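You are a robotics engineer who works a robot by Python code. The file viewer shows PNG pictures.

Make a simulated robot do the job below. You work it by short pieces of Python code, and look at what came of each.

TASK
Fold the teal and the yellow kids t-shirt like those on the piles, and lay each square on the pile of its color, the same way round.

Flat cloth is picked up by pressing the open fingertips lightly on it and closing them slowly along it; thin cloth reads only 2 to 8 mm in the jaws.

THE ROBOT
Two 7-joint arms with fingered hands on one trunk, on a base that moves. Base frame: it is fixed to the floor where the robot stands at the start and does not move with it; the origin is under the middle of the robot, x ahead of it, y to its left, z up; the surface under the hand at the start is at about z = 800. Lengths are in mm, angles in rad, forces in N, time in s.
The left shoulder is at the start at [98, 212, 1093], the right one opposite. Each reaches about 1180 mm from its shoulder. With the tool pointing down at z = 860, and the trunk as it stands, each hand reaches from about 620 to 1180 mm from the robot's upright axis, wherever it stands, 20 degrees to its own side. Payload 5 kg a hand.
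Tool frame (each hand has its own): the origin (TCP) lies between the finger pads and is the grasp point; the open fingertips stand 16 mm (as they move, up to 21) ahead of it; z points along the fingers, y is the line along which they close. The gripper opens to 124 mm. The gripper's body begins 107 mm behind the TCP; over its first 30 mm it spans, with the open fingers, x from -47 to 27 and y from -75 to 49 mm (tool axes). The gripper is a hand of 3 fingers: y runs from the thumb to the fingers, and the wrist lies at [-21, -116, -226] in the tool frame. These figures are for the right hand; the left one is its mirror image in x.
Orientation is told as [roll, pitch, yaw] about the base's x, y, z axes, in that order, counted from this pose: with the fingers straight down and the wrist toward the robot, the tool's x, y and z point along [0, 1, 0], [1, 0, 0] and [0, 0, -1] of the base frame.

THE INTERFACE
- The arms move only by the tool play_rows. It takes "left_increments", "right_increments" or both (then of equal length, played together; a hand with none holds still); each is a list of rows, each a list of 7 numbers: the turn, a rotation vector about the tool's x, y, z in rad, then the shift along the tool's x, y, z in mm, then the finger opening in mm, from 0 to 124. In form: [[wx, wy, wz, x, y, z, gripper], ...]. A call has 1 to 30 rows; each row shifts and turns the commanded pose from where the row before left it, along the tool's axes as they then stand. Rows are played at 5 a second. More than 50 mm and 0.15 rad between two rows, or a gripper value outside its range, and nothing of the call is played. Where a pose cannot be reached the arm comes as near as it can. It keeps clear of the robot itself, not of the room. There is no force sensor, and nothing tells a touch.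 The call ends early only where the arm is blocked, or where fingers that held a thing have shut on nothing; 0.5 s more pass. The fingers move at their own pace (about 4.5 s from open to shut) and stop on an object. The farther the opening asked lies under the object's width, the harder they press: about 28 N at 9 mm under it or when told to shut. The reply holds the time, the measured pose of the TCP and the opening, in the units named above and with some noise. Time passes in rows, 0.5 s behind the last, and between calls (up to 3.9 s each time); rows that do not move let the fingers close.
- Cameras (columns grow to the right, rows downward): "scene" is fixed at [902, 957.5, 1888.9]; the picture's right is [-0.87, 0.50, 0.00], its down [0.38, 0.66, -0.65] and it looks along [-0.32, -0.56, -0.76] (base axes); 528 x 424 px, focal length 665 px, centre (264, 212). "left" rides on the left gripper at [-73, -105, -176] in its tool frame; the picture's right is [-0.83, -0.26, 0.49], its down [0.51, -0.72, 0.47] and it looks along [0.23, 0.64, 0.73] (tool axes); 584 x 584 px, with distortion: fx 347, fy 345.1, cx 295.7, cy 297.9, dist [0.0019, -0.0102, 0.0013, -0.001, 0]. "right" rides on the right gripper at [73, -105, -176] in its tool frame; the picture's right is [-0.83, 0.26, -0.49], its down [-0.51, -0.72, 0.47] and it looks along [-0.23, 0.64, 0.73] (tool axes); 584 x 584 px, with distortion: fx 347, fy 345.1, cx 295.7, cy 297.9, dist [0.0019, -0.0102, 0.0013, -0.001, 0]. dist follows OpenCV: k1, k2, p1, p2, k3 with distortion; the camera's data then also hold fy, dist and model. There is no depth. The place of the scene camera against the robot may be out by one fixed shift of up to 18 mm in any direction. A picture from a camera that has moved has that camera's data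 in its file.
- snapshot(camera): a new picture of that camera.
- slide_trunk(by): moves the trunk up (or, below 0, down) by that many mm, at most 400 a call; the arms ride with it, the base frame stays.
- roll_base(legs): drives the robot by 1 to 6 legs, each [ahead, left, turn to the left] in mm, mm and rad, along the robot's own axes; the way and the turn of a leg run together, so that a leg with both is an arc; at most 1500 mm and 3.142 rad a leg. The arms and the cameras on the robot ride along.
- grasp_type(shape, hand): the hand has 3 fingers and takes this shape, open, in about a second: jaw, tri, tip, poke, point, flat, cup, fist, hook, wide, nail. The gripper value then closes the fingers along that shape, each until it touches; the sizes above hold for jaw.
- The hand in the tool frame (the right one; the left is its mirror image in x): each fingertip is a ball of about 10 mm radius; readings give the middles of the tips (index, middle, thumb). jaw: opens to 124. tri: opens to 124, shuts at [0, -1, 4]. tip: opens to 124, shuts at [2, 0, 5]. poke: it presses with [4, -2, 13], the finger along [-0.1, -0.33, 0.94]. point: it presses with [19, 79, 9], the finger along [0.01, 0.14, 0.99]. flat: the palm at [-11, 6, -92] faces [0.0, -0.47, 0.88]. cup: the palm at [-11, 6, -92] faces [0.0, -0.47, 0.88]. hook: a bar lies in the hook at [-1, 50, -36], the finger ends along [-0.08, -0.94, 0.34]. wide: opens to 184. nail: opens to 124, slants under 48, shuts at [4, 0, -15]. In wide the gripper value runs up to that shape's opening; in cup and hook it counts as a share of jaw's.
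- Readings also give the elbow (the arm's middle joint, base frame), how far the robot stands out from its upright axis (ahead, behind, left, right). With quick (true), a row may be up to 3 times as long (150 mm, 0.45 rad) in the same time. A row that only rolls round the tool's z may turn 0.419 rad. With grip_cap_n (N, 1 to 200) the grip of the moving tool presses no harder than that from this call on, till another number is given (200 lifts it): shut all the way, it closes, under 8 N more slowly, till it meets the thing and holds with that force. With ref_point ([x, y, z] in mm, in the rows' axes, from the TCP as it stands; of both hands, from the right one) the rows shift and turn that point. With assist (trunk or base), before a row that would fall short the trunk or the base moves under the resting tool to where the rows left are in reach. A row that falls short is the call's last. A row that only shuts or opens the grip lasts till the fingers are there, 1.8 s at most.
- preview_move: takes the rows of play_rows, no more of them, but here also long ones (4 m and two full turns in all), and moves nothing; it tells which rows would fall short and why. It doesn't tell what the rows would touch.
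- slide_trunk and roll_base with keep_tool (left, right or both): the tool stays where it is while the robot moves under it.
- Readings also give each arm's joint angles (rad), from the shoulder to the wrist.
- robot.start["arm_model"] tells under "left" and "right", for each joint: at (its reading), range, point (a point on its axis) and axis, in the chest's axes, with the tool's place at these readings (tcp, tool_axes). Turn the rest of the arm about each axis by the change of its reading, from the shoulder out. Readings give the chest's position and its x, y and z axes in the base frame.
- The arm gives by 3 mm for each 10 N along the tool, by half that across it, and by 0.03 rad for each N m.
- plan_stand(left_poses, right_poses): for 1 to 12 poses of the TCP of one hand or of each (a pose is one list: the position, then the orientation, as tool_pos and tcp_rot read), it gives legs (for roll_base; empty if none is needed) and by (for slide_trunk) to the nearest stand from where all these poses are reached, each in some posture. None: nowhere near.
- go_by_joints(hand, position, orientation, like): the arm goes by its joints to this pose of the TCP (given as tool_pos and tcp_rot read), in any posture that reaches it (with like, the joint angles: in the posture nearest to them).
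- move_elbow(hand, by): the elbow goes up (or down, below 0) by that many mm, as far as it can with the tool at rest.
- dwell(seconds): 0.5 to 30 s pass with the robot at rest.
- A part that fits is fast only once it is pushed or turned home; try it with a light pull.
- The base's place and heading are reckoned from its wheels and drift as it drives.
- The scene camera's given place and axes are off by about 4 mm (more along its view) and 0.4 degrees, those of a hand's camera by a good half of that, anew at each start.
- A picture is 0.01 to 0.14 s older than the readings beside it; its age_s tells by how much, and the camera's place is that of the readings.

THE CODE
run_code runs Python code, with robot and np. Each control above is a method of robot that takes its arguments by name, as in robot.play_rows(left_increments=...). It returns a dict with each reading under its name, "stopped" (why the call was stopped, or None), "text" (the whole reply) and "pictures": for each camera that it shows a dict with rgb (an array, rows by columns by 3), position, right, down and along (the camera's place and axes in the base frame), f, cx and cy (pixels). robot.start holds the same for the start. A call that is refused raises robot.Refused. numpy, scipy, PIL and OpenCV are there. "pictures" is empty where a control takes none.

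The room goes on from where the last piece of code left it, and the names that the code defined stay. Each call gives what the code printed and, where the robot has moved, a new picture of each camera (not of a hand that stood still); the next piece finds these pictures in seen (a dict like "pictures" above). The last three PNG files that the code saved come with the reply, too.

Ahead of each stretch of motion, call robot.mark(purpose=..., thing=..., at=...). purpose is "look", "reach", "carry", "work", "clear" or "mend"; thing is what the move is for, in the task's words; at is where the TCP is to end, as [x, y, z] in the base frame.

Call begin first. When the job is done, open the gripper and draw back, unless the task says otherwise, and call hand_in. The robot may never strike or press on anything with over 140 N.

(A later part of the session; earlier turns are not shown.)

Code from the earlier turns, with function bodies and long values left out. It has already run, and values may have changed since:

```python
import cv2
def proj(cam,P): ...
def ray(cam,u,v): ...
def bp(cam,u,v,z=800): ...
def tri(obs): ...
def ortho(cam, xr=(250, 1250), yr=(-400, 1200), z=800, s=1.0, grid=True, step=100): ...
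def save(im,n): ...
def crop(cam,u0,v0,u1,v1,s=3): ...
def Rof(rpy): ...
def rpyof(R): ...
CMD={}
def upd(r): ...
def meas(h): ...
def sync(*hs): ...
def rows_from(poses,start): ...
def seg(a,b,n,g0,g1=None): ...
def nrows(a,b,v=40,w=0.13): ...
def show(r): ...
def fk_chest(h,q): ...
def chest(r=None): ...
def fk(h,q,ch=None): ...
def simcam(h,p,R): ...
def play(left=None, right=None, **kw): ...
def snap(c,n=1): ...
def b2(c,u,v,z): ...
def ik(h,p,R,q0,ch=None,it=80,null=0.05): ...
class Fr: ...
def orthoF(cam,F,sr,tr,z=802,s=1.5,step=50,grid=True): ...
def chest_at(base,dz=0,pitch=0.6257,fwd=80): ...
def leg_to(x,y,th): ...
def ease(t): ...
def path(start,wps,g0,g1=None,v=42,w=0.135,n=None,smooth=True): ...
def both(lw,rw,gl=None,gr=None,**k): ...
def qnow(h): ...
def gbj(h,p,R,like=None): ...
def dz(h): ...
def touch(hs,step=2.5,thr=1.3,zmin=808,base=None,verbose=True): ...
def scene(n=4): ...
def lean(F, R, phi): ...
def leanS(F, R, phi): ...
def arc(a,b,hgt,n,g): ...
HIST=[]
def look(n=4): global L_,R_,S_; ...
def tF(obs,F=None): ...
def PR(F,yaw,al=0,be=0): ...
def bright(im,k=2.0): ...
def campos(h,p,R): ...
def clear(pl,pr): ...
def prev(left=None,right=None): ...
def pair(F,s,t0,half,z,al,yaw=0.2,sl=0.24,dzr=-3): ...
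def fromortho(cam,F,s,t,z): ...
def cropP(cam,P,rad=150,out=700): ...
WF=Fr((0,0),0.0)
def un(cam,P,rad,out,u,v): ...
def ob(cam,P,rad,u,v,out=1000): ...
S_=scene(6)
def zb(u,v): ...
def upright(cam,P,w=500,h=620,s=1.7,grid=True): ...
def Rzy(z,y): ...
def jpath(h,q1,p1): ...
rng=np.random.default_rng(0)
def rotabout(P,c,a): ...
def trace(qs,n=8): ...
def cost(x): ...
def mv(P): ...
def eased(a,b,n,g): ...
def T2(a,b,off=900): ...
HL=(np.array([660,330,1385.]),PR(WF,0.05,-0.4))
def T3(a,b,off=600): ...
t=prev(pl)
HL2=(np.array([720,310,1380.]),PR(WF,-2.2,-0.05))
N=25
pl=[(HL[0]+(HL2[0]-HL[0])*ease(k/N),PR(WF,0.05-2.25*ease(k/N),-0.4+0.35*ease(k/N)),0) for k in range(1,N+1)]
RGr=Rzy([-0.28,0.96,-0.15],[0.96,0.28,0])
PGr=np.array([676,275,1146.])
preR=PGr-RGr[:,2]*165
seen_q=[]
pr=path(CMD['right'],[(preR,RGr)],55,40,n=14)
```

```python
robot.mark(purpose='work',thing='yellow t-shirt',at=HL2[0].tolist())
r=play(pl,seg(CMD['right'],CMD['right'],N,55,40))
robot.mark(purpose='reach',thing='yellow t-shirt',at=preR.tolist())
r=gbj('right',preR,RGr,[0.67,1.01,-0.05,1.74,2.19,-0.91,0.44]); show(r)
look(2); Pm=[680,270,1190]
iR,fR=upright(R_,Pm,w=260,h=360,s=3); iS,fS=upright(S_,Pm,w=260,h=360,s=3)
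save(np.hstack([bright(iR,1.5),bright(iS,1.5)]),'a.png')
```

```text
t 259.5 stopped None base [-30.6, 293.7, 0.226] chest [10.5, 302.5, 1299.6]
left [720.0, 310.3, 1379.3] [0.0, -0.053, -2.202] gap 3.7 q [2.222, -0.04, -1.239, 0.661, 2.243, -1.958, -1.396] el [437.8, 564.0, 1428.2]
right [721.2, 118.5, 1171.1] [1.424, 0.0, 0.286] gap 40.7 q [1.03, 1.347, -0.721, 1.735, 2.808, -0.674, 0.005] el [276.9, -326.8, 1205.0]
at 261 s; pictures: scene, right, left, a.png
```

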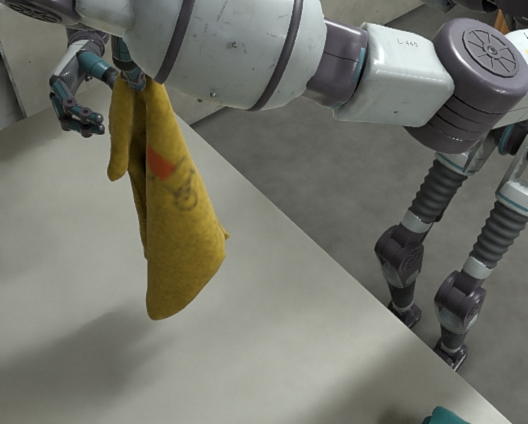

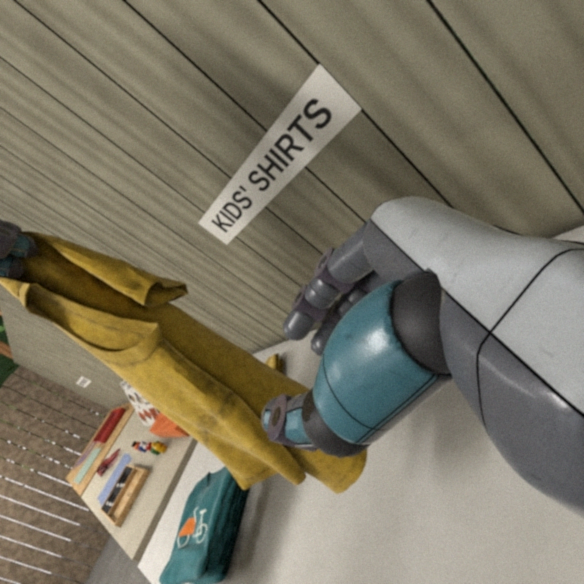

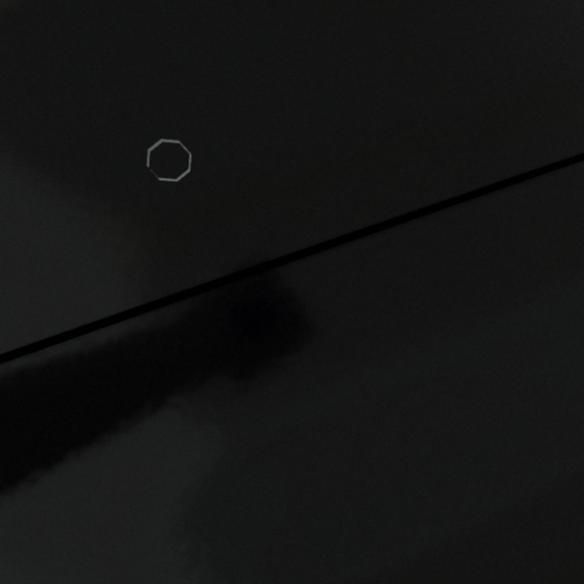

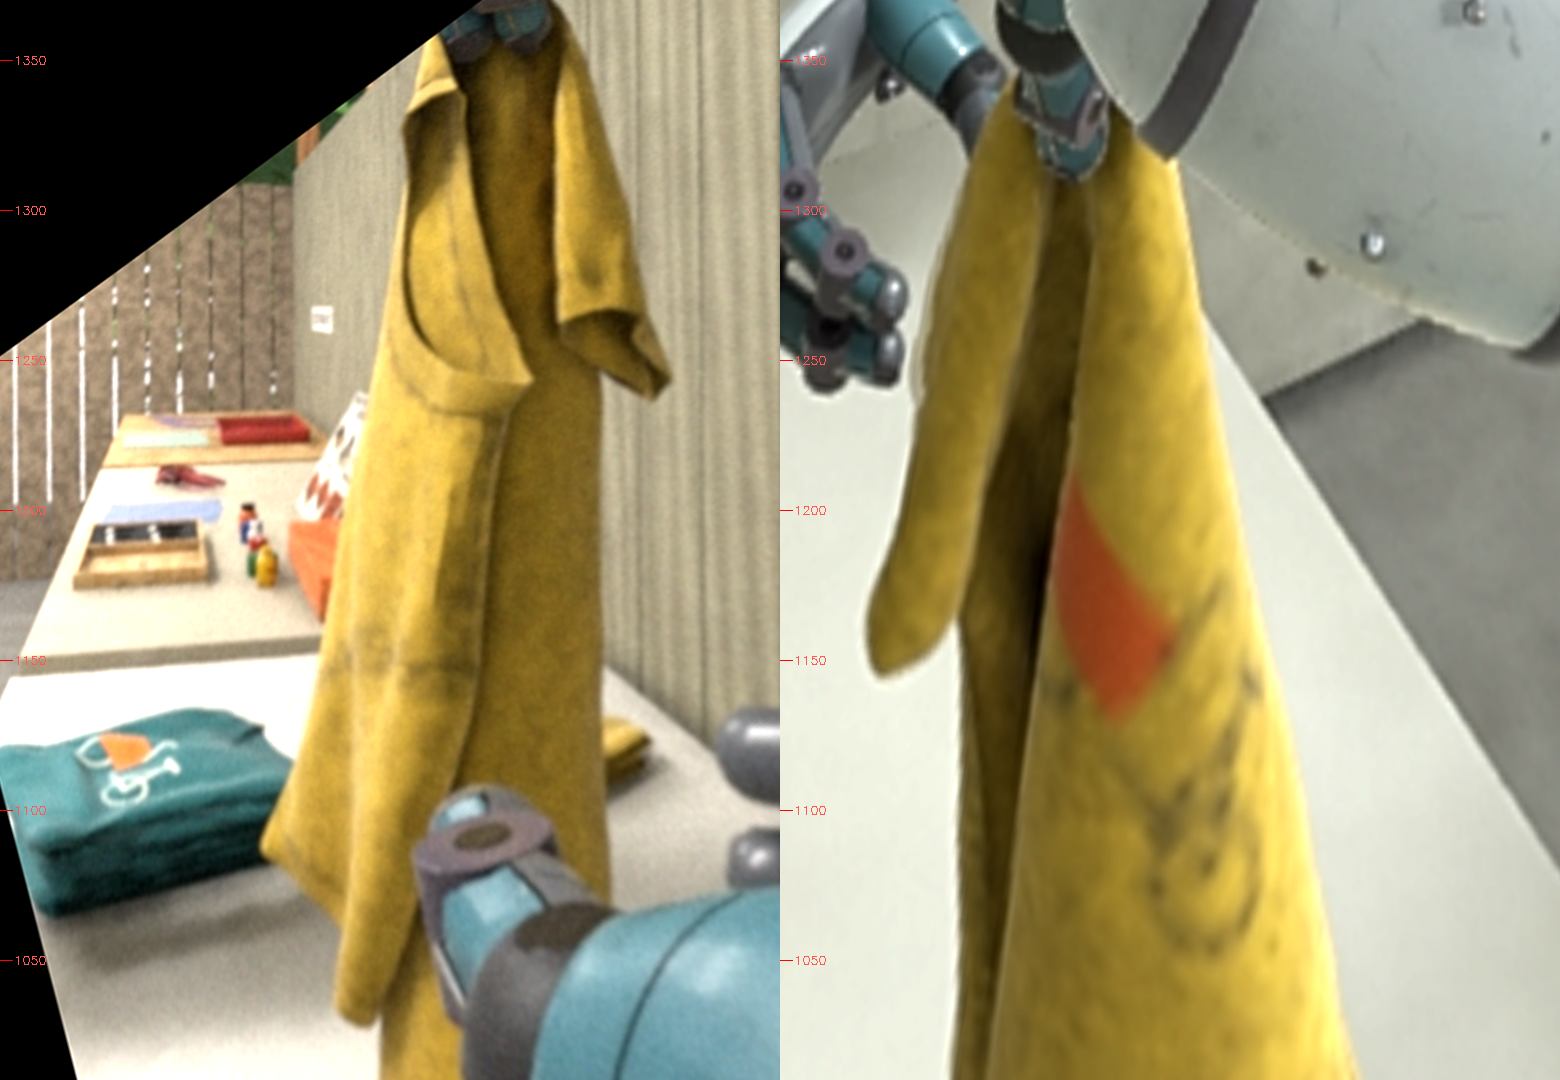

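```python
fR0=fR; Ra=R_
def pix(cam,P,Pm,w,h,s):
    Pm=np.asarray(Pm,float); d=Pm-cam['position']; d[2]=0; d/=np.linalg.norm(d); e=np.array([d[1],-d[0],0])
    v=np.asarray(P,float)-cam['position']; X=cam['position']+v*((Pm-cam['position'])@d)/(v@d)-Pm
    return (round((X@e+w/2)*s),round((h/2-X[2])*s))
print(pix(R_,[698,237,1257],Pm,260,360,3),pix(R_,[672.5,262,1145],Pm,260,360,3),R_['position'])
mid=np.array([700,180,1140.]); RG3=Rzy([-0.33,0.94,-0.1],[0.94,0.33,0])
pr=path(CMD['right'],[(mid,RG3)],40,v=20); t=prev(None,pr); print(t)
if t.startswith('every'):
    r=play(None,pr); show(r); look(4)
    iR,fR=upright(R_,Pm,w=260,h=360,s=3); save(np.hstack([bright(upright(Ra,Pm,w=260,h=360,s=3)[0],1.5),bright(iR,1.5)]),'a.png')
```

```text
(454, 343) (368, 684) [ 667.25  -68.9  1268.2 ]
every row is in reach
t 262.1 stopped None base [-30.5, 293.7, 0.226] chest [10.7, 302.6, 1299.4]
left [720.2, 310.4, 1379.3] [0.0, -0.053, -2.202] gap 3.7 q [2.222, -0.04, -1.239, 0.661, 2.243, -1.96, -1.396] el [437.8, 564.0, 1428.2]
right [700.2, 180.1, 1140.2] [1.469, 0.004, 0.337] gap 40.7 q [0.84, 1.189, -0.504, 1.792, 2.595, -0.654, 0.14] el [285.9, -300.0, 1129.9]
at 262 s; pictures: scene, right, a.png
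```

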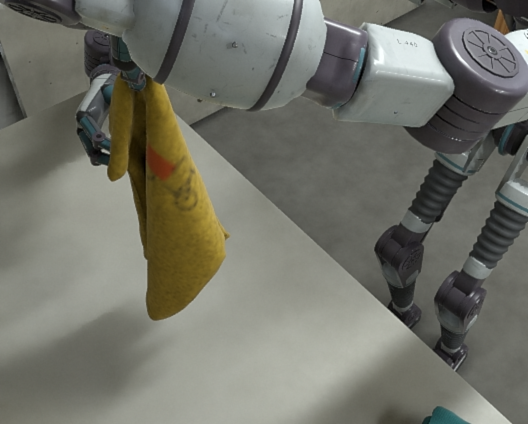

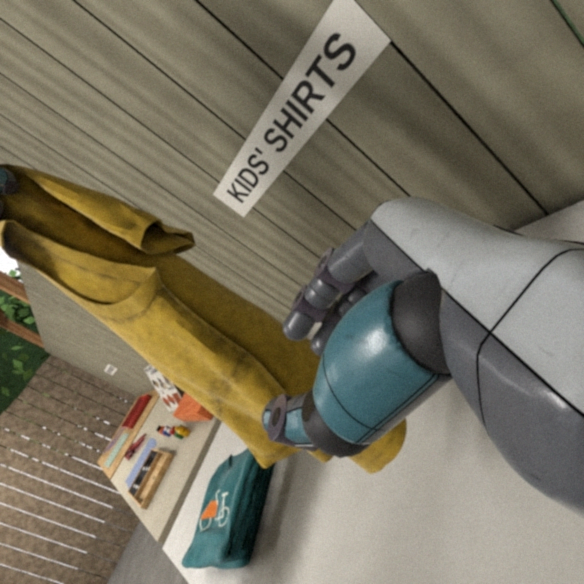

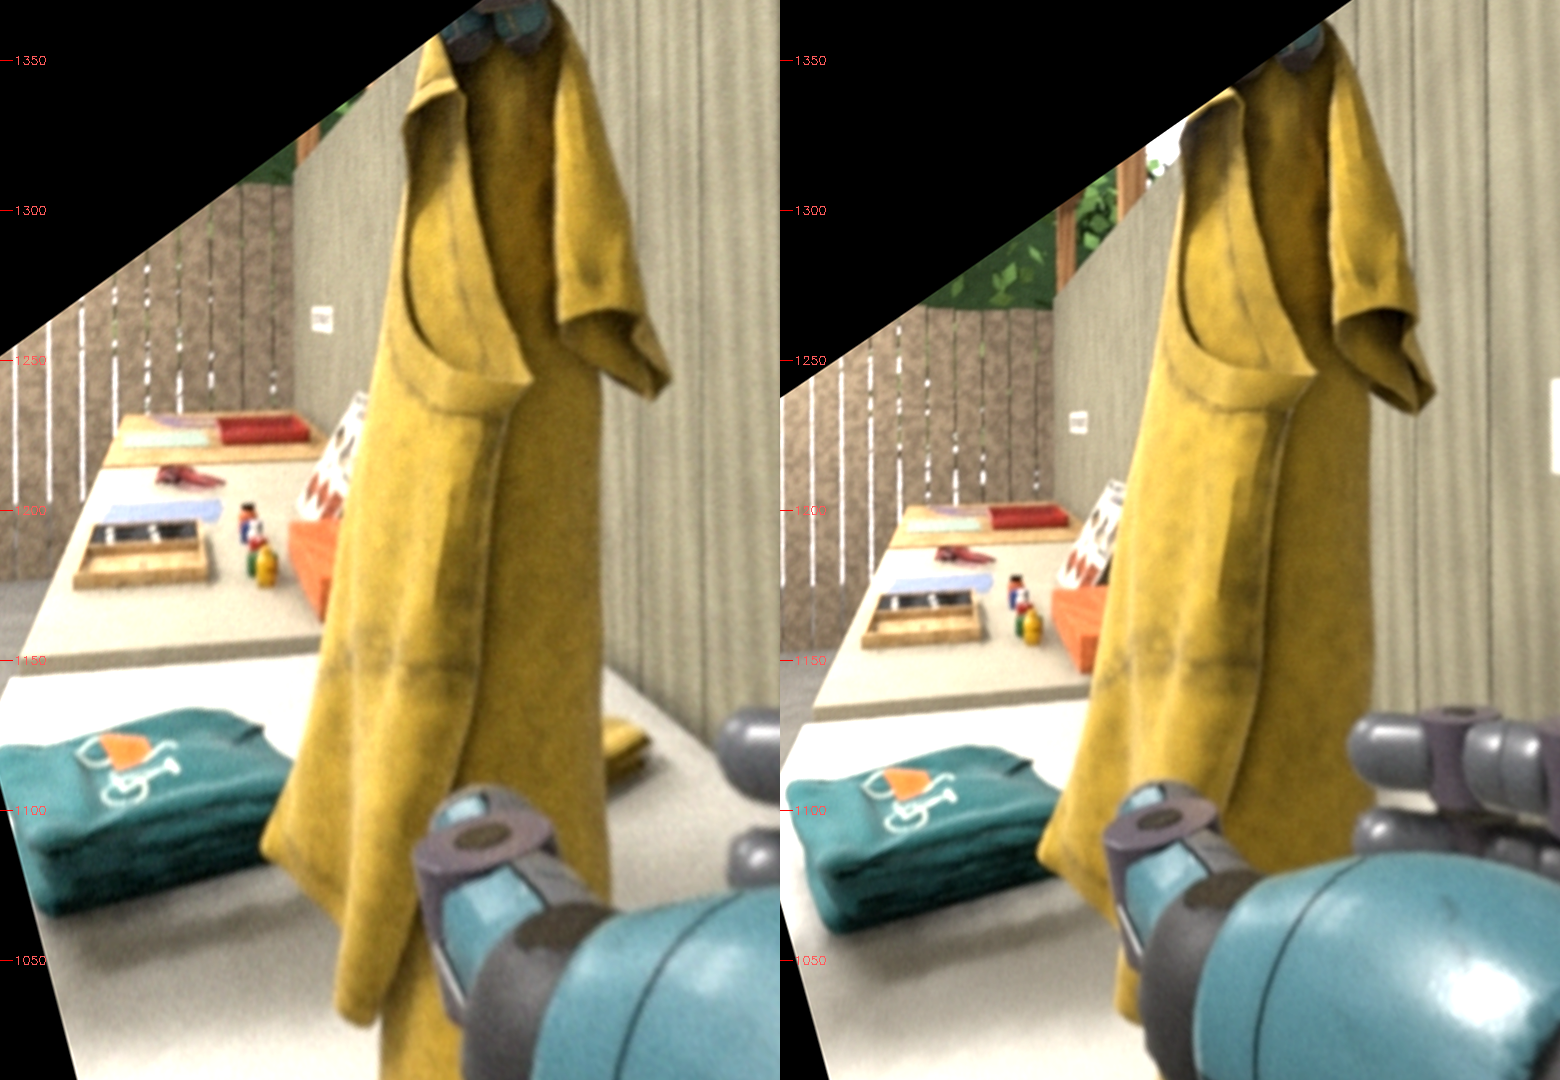

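```python
def T4(a,b): return tF([fR0(*a),fR(b[0]-780,b[1])],WF)
for n,a,b in[('N1',(531,381),(1316,375)),('N1base',(507,412),(1290,408)),('seam edge',(478,670),(1262,665)),('seam mid',(410,665),(1192,661)),('seam inner',(322,675),(1093,690)),('cuffbot',(262,852),(1038,853)),('S2tip',(655,398),(1418,413)),('edge body',(603,700),(1371,720))]: print(n,T4(a,b))
print(R_['position'])
```

```text
N1 (array([ 723.9,  249.1, 1244.3]), array([0.3, 0.3]))
N1base (array([ 717.1,  255.5, 1233.9]), array([0.2, 0.2]))
seam edge (array([ 706.8,  248.4, 1154. ]), array([0.1, 0.1]))
seam mid (array([ 685.7,  253.6, 1154.1]), array([0.1, 0.1]))
seam inner (array([ 653.8,  377.3, 1106.6]), array([0.4, 0.4]))
cuffbot (array([ 636.9,  271. , 1086.6]), array([0.6, 0.6]))
S2tip (array([ 784. ,  319.7, 1232.6]), array([0.2, 0.2]))
edge body (array([ 771.7,  346. , 1103.3]), array([2.6, 2.6]))
[ 657.   -13.7 1230.2]
at 262 s; pictures: none, as the robot has not moved
```

```python
RG4=Rzy([-0.43,0.86,-0.25],[0.89,0.45,0]); PG4=np.array([697.5,256,1162.])
pr=path(CMD['right'],[(PG4-RG4[:,2]*48,RG4),(PG4,RG4)],40,v=15); t=prev(None,pr); print(t,clear([CMD['left']],pr))
if t.startswith('every'):
    robot.mark(purpose='reach',thing='yellow t-shirt',at=PG4.tolist())
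    r=play(None,pr); look(1); Rb=R_
    r=play(None,seg(CMD['right'],CMD['right'],8,40,0)+[(PG4,RG4,0)]*2); show(r); print(r['right_fingertips'])
    look(3); save(np.hstack([bright(crop(Rb,100,230,400,500,2.7),1.5),bright(crop(R_,100,230,400,500,2.7),1.5)]),'a.png')
```

```text
every row is in reach 170
STOPPED clock: 269.6
left_tool_pos: [720.1, 310.4, 1379.2]
left_tcp_rot: [0.0, -0.053, -2.202]
left_finger_gap: 3.7
left_shape: jaw
left_fingertips: [[-6.3, 11.8, 4.7], [14.5, 8.8, 3.2], [0.7, -4.3, 1.3]]
left_joint angles: [2.22, -0.04, -1.239, 0.661, 2.243, -1.958, -1.396]
left_elbow: [438.0, 565.0, 1427.9]
right_tool_pos: [697.1, 255.9, 1162.4]
right_tcp_rot: [1.316, 0.0, 0.459]
right_finger_gap: 0.0
right_shape: jaw
right_fingertips: [[9.3, 6.3, 6.0], [-16.3, 2.9, 5.1], [-0.9, -8.1, 4.1]]
right_joint angles: [1.091, 1.079, -0.641, 1.792, 2.265, -0.752, 0.38]
right_elbow: [345.0, -260.0, 1124.0]
right joints allow a turn about the tool's z of: [2.967, -2.269]
trunk travel left (down, up): [-482.0, 82.0]
robot x, y, heading: [-30.6, 293.7, 0.226]
stands out: [910.0, 260.0, 280.0, 720.0]
chest position: [10.4, 302.4, 1300.1]
chest axes: [[0.9028, 0.2091, -0.3758], [-0.2257, 0.9742, 0.0], [0.3661, 0.0848, 0.9267]]
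stopped in row 9 (right hand): the held thing left the tool; the commanded pose is now the measured one
t 269.6 stopped stopped in row 9 (right hand): the held thing left the tool; the commanded pose is now the measured one base [-30.6, 293.7, 0.226] chest [10.4, 302.4, 1300.1]
left [720.1, 310.4, 1379.2] [0.0, -0.053, -2.202] gap 3.7 q [2.22, -0.04, -1.239, 0.661, 2.243, -1.958, -1.396] el [438.0, 565.0, 1427.9]
right [697.1, 255.9, 1162.4] [1.316, 0.0, 0.459] gap 0.0 q [1.091, 1.079, -0.641, 1.792, 2.265, -0.752, 0.38] el [345.0, -260.0, 1124.0]
[[9.3, 6.3, 6.0], [-16.3, 2.9, 5.1], [-0.9, -8.1, 4.1]]
at 271 s; pictures: scene, right, a.png
```

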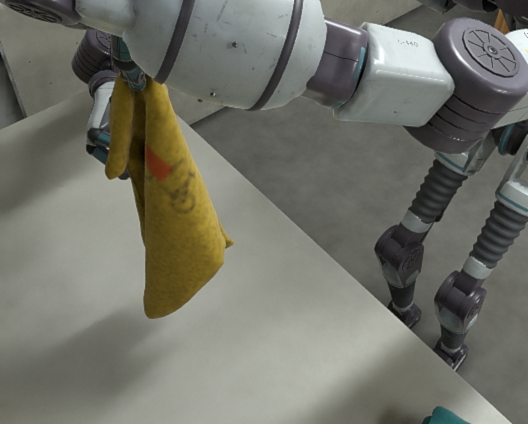

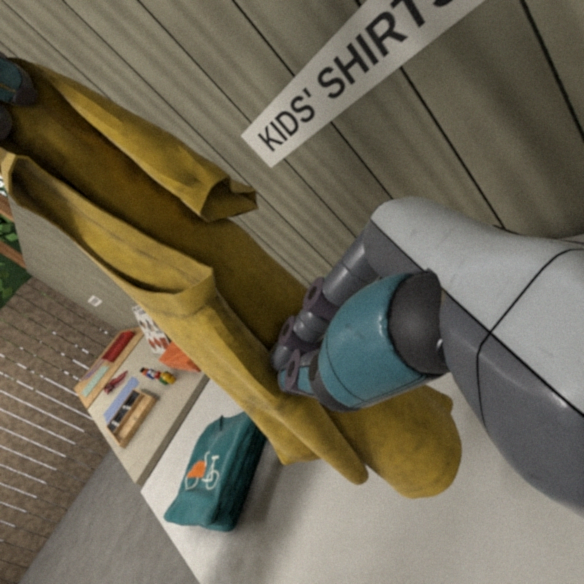

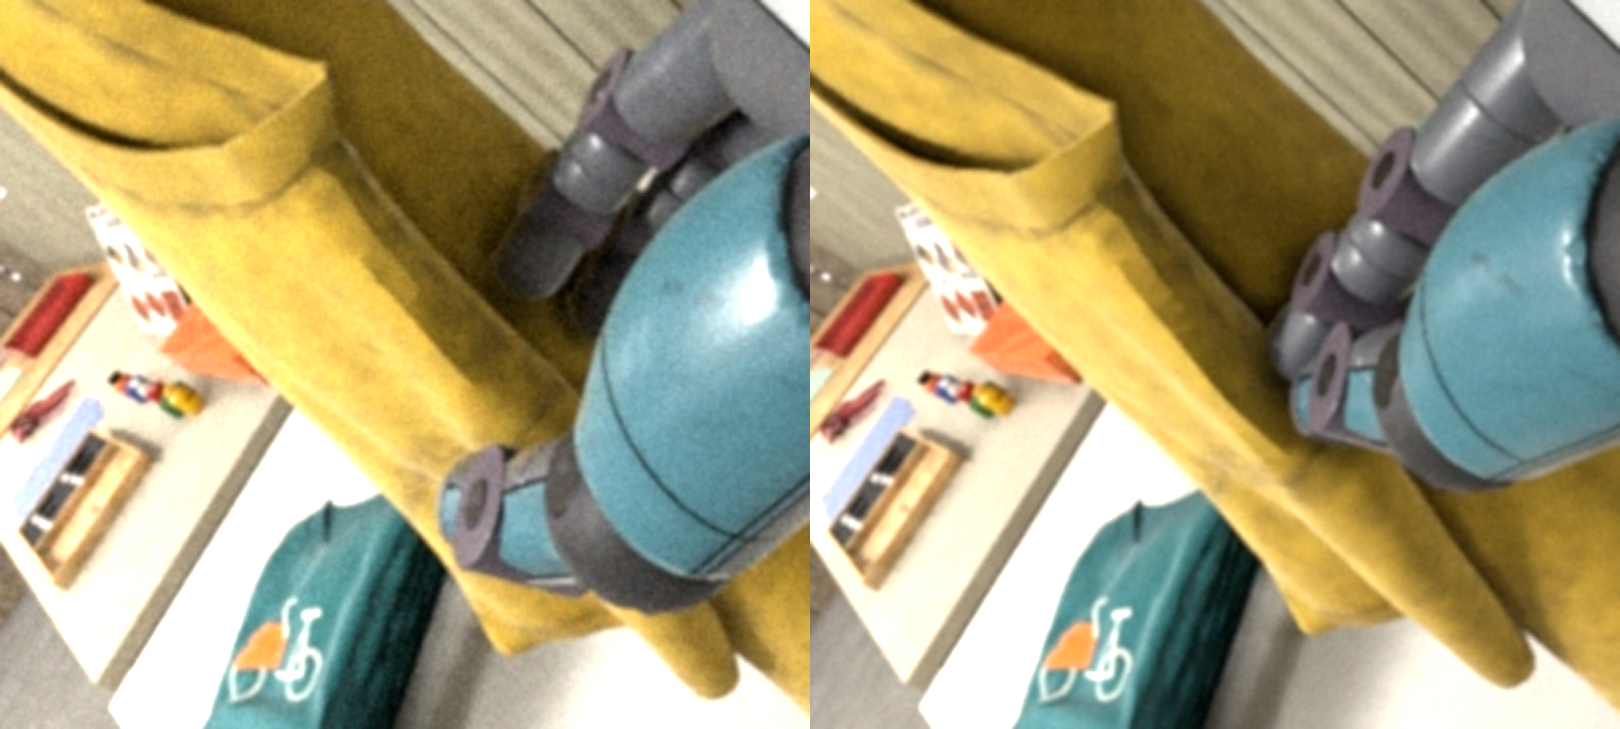

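```python
import inspect
i=look(4); print(i)
a,fa=upright(S_,[700,280,1130],600,620,1.5)
save(a,'a.png'); save(cv2.resize(R_['rgb'],None,fx=1.7,fy=1.7,interpolation=cv2.INTER_CUBIC),'b.png'); save(cv2.resize(S_['rgb'],None,fx=2,fy=2,interpolation=cv2.INTER_CUBIC),'c.png')
print(R_['position'],R_['along'])
```

```text
51
[ 671.1   72.5 1276.6] [ 0.2851  0.8672 -0.4083]
at 271 s; pictures: a.png, b.png, c.png
```

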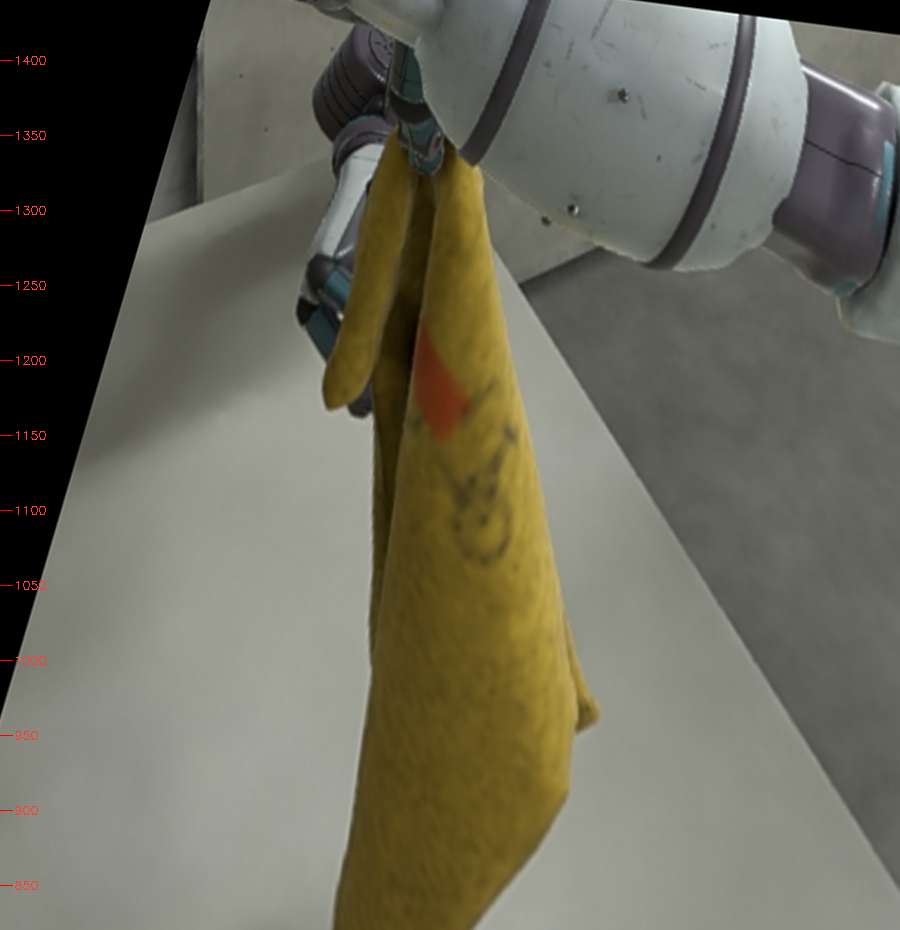

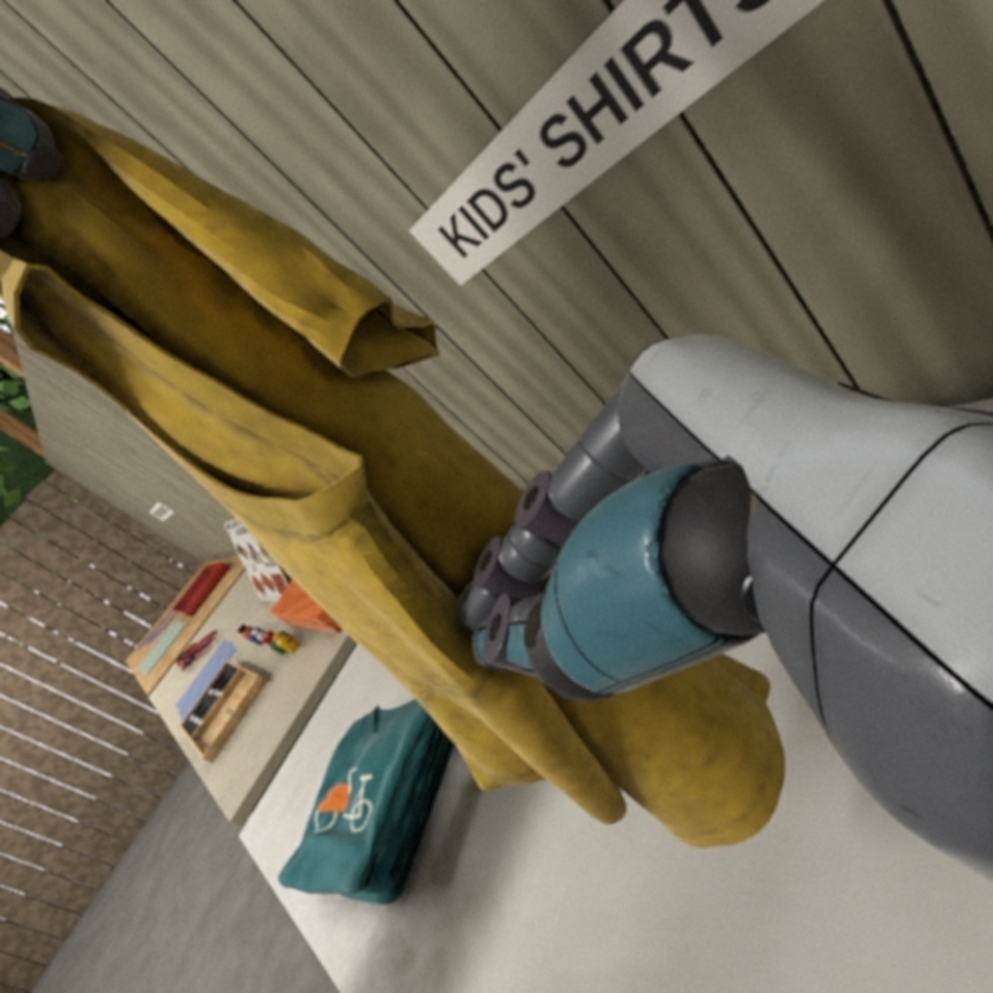

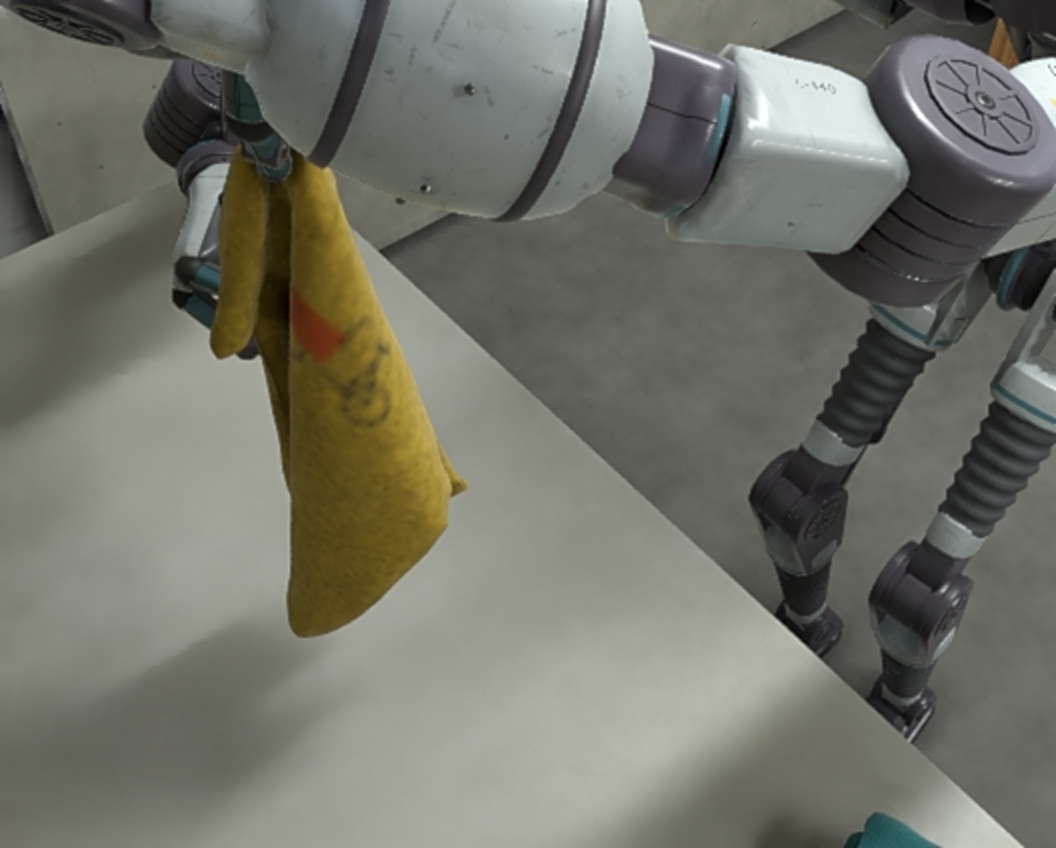

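```python
ims=[]
for k in [47,48,49,50,51]:
    c=HIST[k][2]
    print(k,c['position'],c['along'])
    im=cv2.resize(c['rgb'][230:500,150:420],None,fx=2.2,fy=2.2,interpolation=cv2.INTER_CUBIC)
    cv2.putText(im,str(k),(5,20),0,0.7,(255,0,0),2)
    ims.append(bright(im,1.3))
ims.append(np.zeros_like(ims[0]))
save(np.vstack([np.hstack(ims[:3]),np.hstack(ims[3:])]),'a.png')
```

```text
47 [ 667.25  -68.9  1268.2 ] [ 0.41845  0.8438  -0.3361 ]
48 [ 657.   -13.7 1230.2] [ 0.3705  0.877  -0.3058]
49 [ 671.1   72.5 1276.7] [ 0.2851  0.8672 -0.4082]
50 [ 671.1   72.5 1276.6] [ 0.2851  0.8672 -0.4083]
51 [ 671.1   72.5 1276.6] [ 0.2851  0.8672 -0.4083]
at 271 s; pictures: a.png
```

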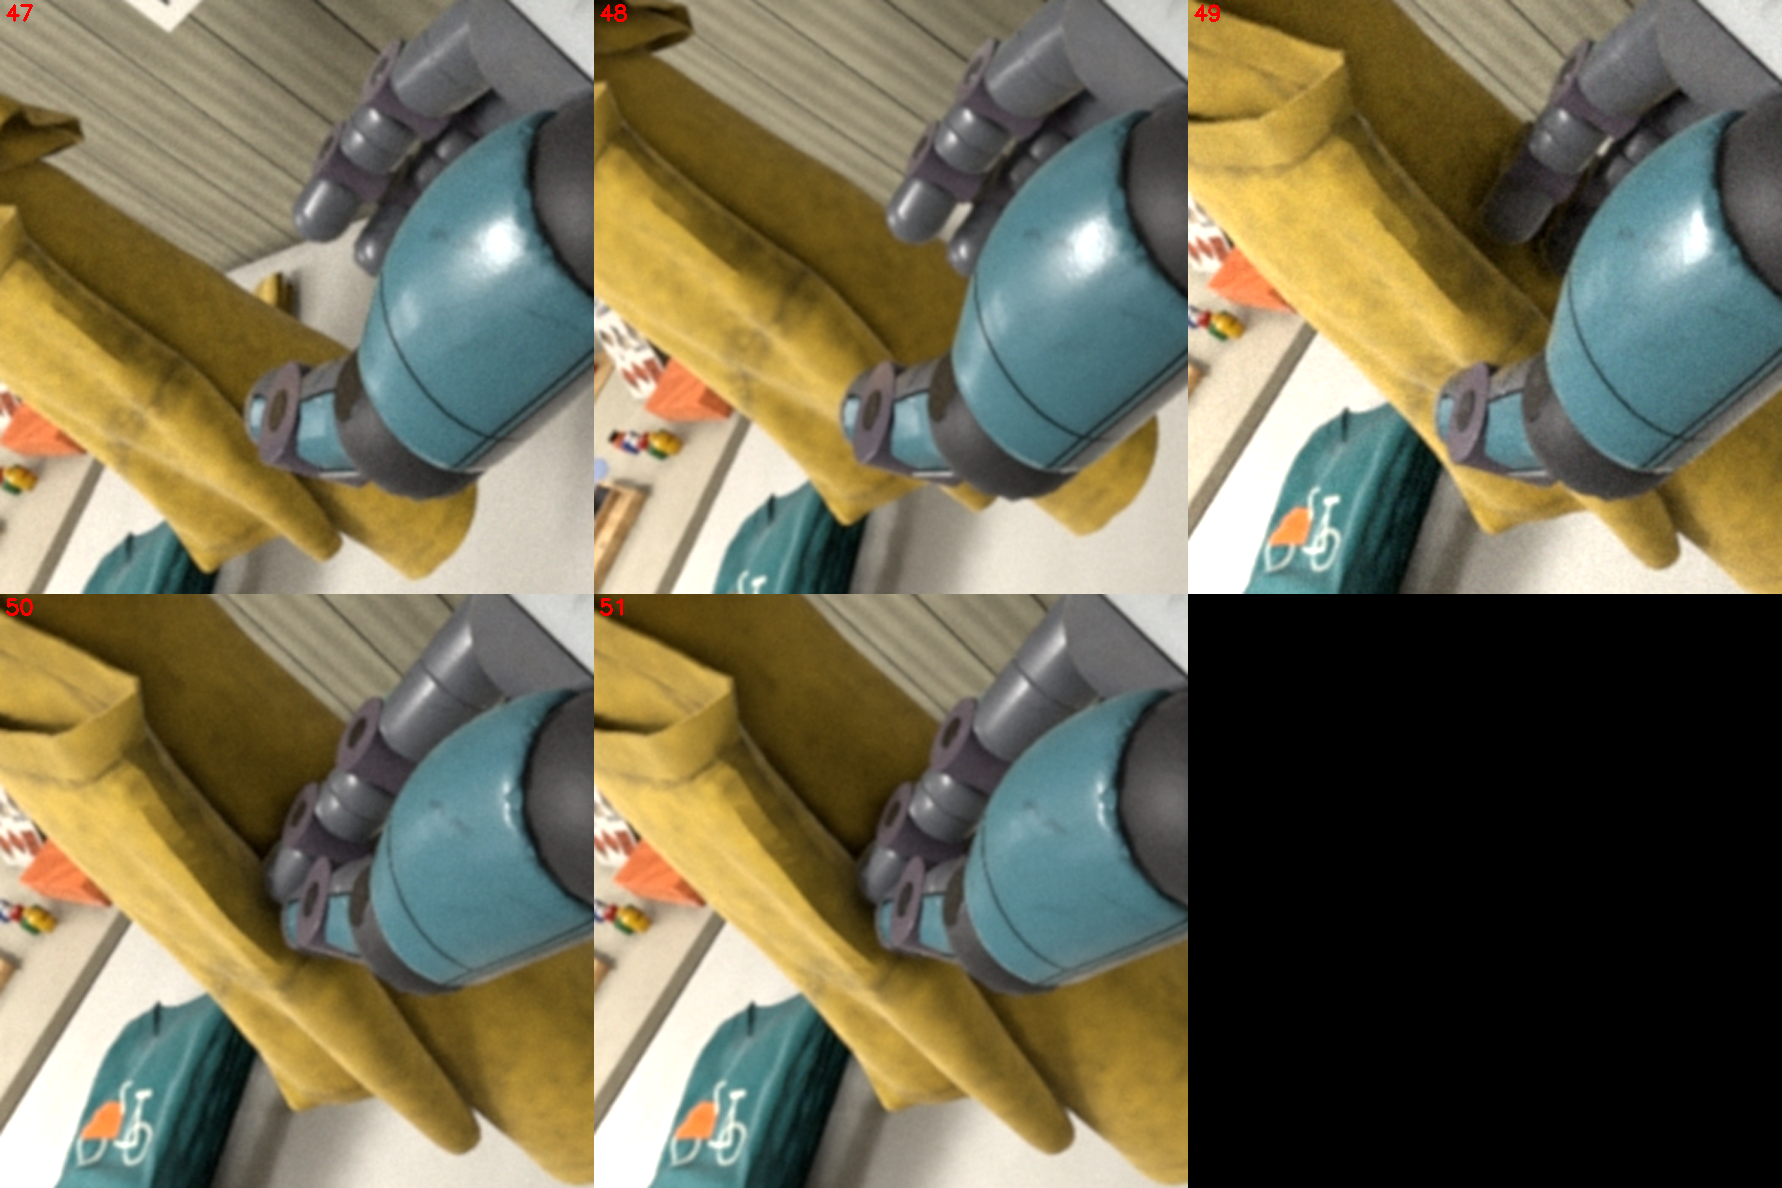

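```python
p,R=CMD['right']
robot.mark(purpose='mend',thing='yellow kids t-shirt',at=[float(x) for x in p])
r=play(right=[(p,R,44)])
print(r['right_finger_gap'])
i=look(4); print(i)
ims=[]
for k in [49,i]:
    c=HIST[k][2]
    im=cv2.resize(c['rgb'][230:500,150:420],None,fx=3,fy=3,interpolation=cv2.INTER_CUBIC)
    ims.append(bright(im,1.3))
save(np.hstack(ims),'a.png')
o=[(HIST[47][2],150+180/2.2,230+365/2.2),(HIST[48][2],150+211/2.2,230+272/2.2),(HIST[49][2],150+357/2.2,230+318/2.2)]
print(tri(o),tri(o[:2]),tri(o[1:]))
P,_=tri(o); print(R.T@(P-p))
o=[(HIST[47][2],150+18/2.2,230+208/2.2),(HIST[48][2],150+12/2.2,230+86/2.2),(HIST[49][2],150+154/2.2,230+52/2.2)]
print(tri(o)); P,_=tri(o); print(R.T@(P-p))
```

```text
41.1
52
(array([ 703.41565995,  253.95222793, 1151.29476119]), [1.226386400662381, 2.323751612383962, 3.0054349774123468]) (array([ 701.59654857,  231.47302076, 1158.48802477]), [0.03391751707984348, 0.03391751707969006]) (array([ 702.67252317,  251.96256891, 1152.79863591]), [2.584594594813276, 2.584594594813005])
[-11.89209418   4.79899988  -1.5985624 ]
(array([ 723.54371119,  254.34150521, 1243.207802  ]), [1.4618470935329597, 1.3184564601803839, 2.420141532795914])
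[ 74.89375435  23.01618727 -33.05722787]
at 273 s; pictures: scene, right, a.png
```

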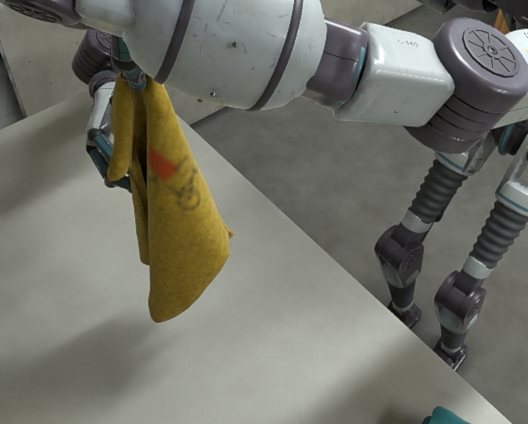

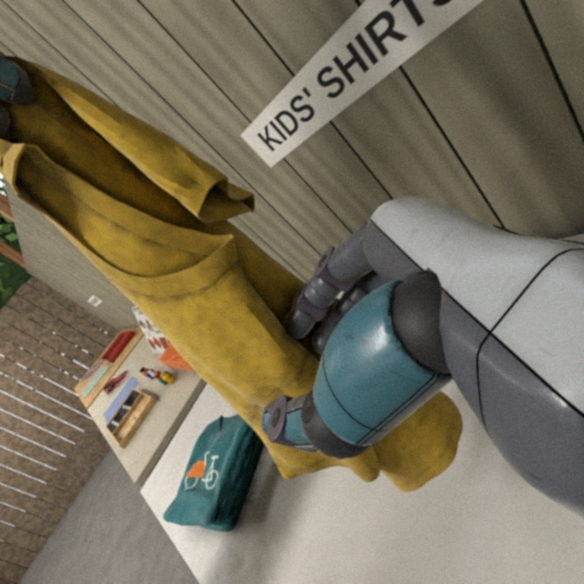

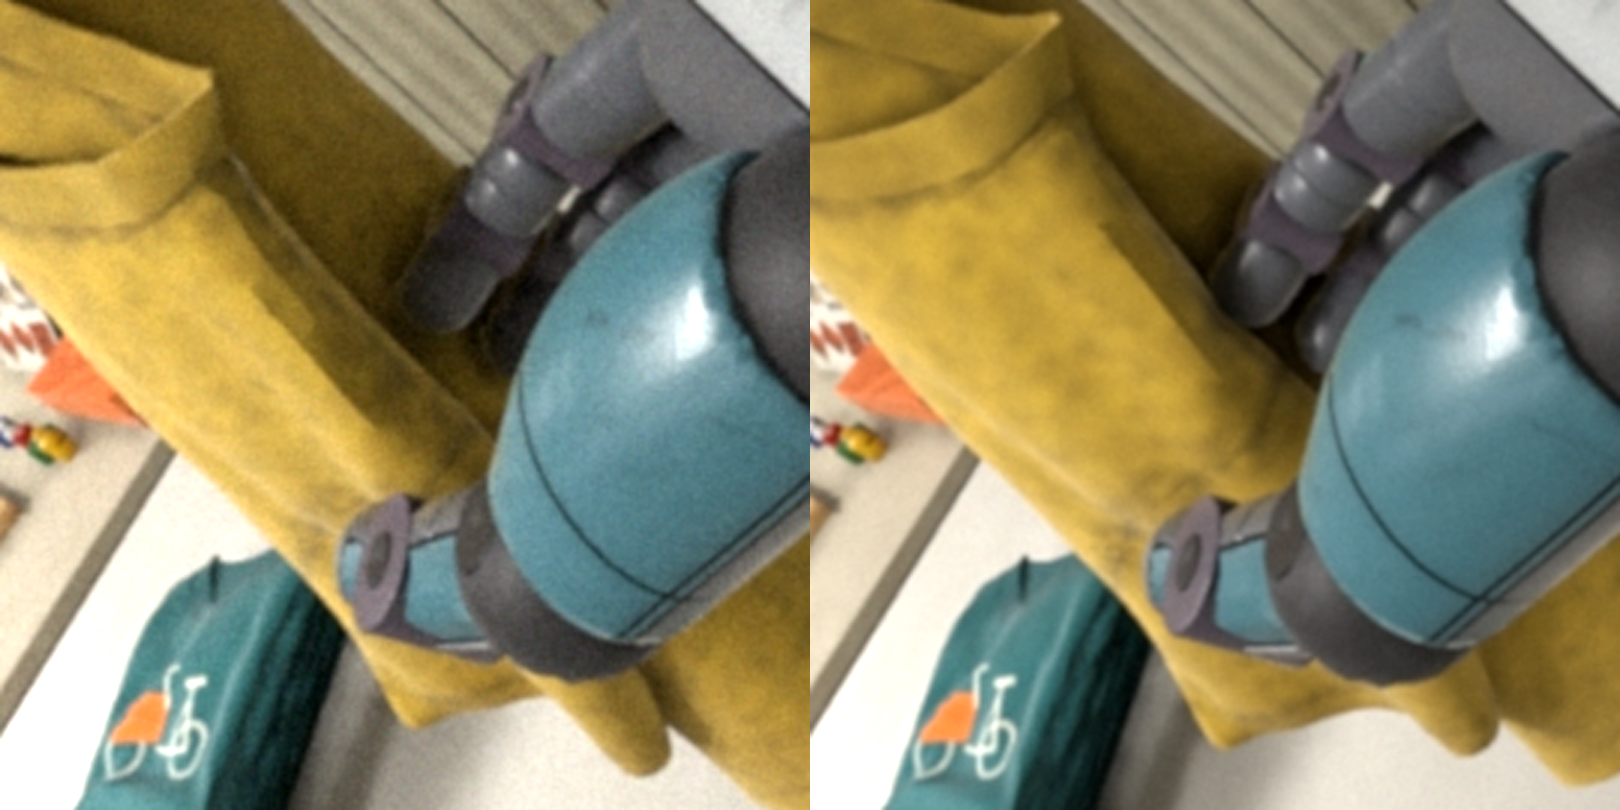

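```python
i=look(4); print(i)
ims=[]
for k in [52,i]:
    c=HIST[k][2]
    im=cv2.resize(c['rgb'][230:500,150:420],None,fx=3,fy=3,interpolation=cv2.INTER_CUBIC)
    ims.append(bright(im,1.3))
save(np.hstack(ims),'a.png')
a,fa=upright(S_,[700,260,1160],300,300,3)
save(bright(a,1.4),'b.png')
```

```text
53
at 273 s; pictures: a.png, b.png
```

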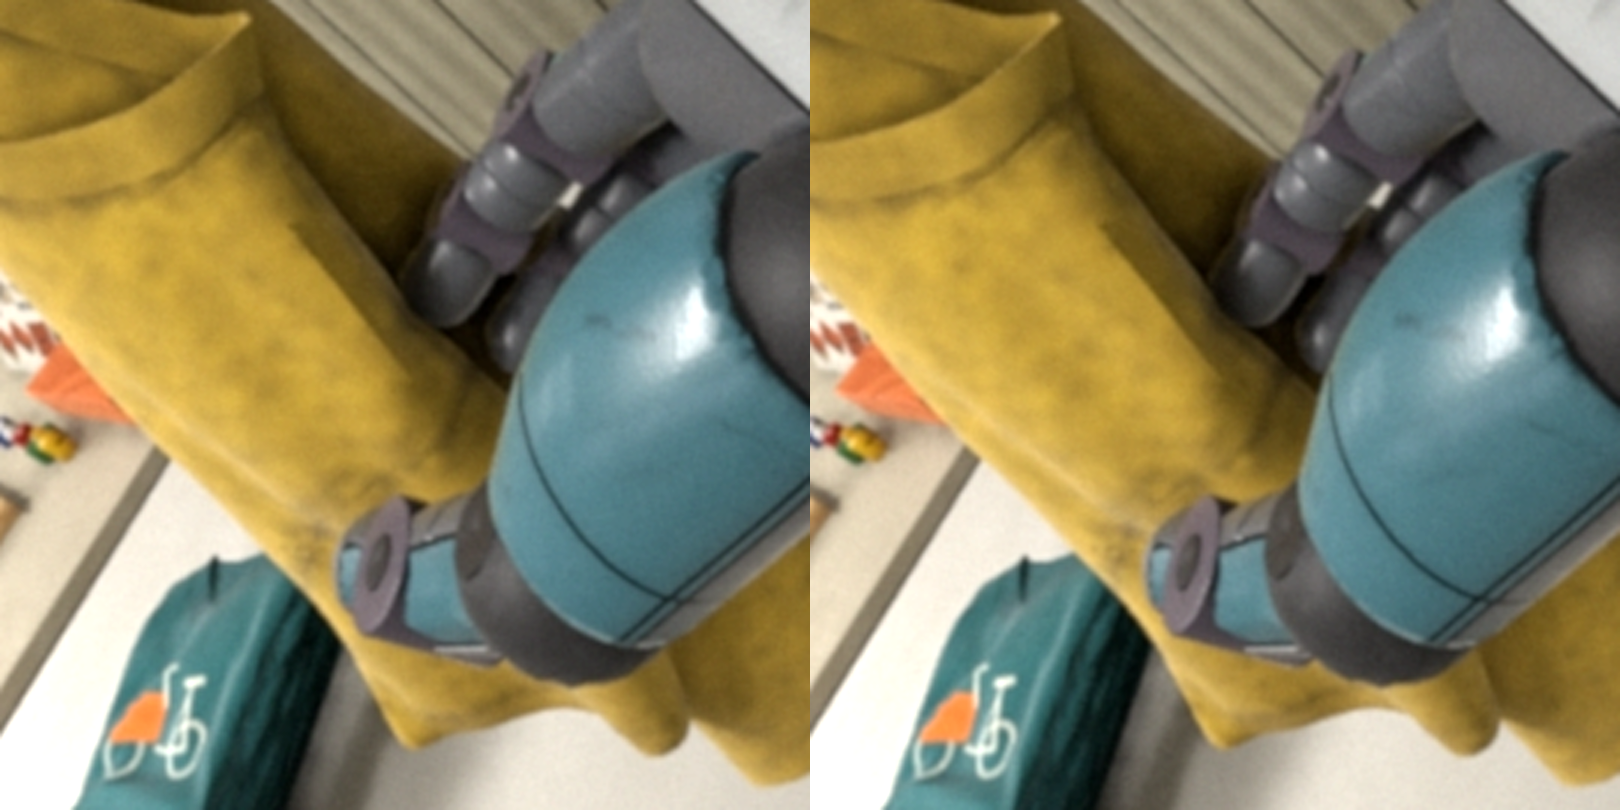

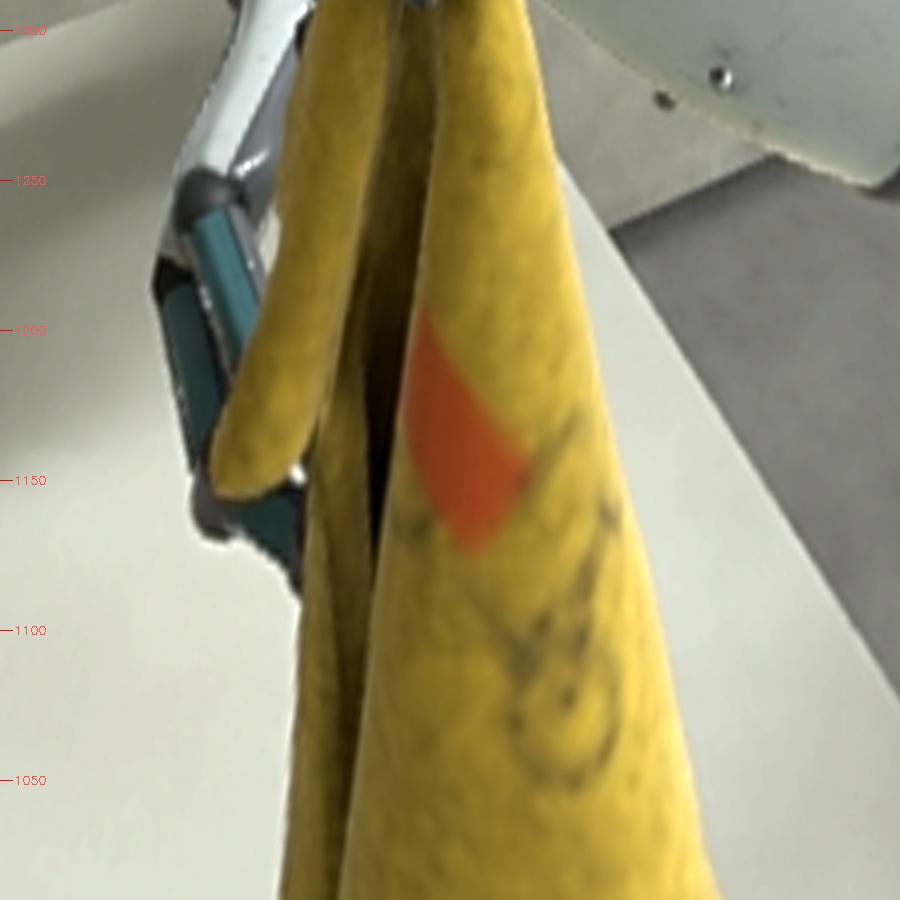

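```python
p,R=CMD['right']
p2=p+R@np.array([-2,2,24.])
robot.mark(purpose='reach',thing='yellow kids t-shirt',at=[float(x) for x in p2])
r=play(right=seg((p,R),(p2,R),5,44,48)+[(p2,R,48)]*2)
print(r['right_finger_gap'])
i=look(4); print(i)
ims=[]
for k in [49,i]:
    c=HIST[k][2]
    im=cv2.resize(c['rgb'][230:500,150:420],None,fx=3,fy=3,interpolation=cv2.INTER_CUBIC)
    ims.append(bright(im,1.3))
save(np.hstack(ims),'a.png')
```

```text
46.2
54
at 276 s; pictures: scene, right, a.png
```

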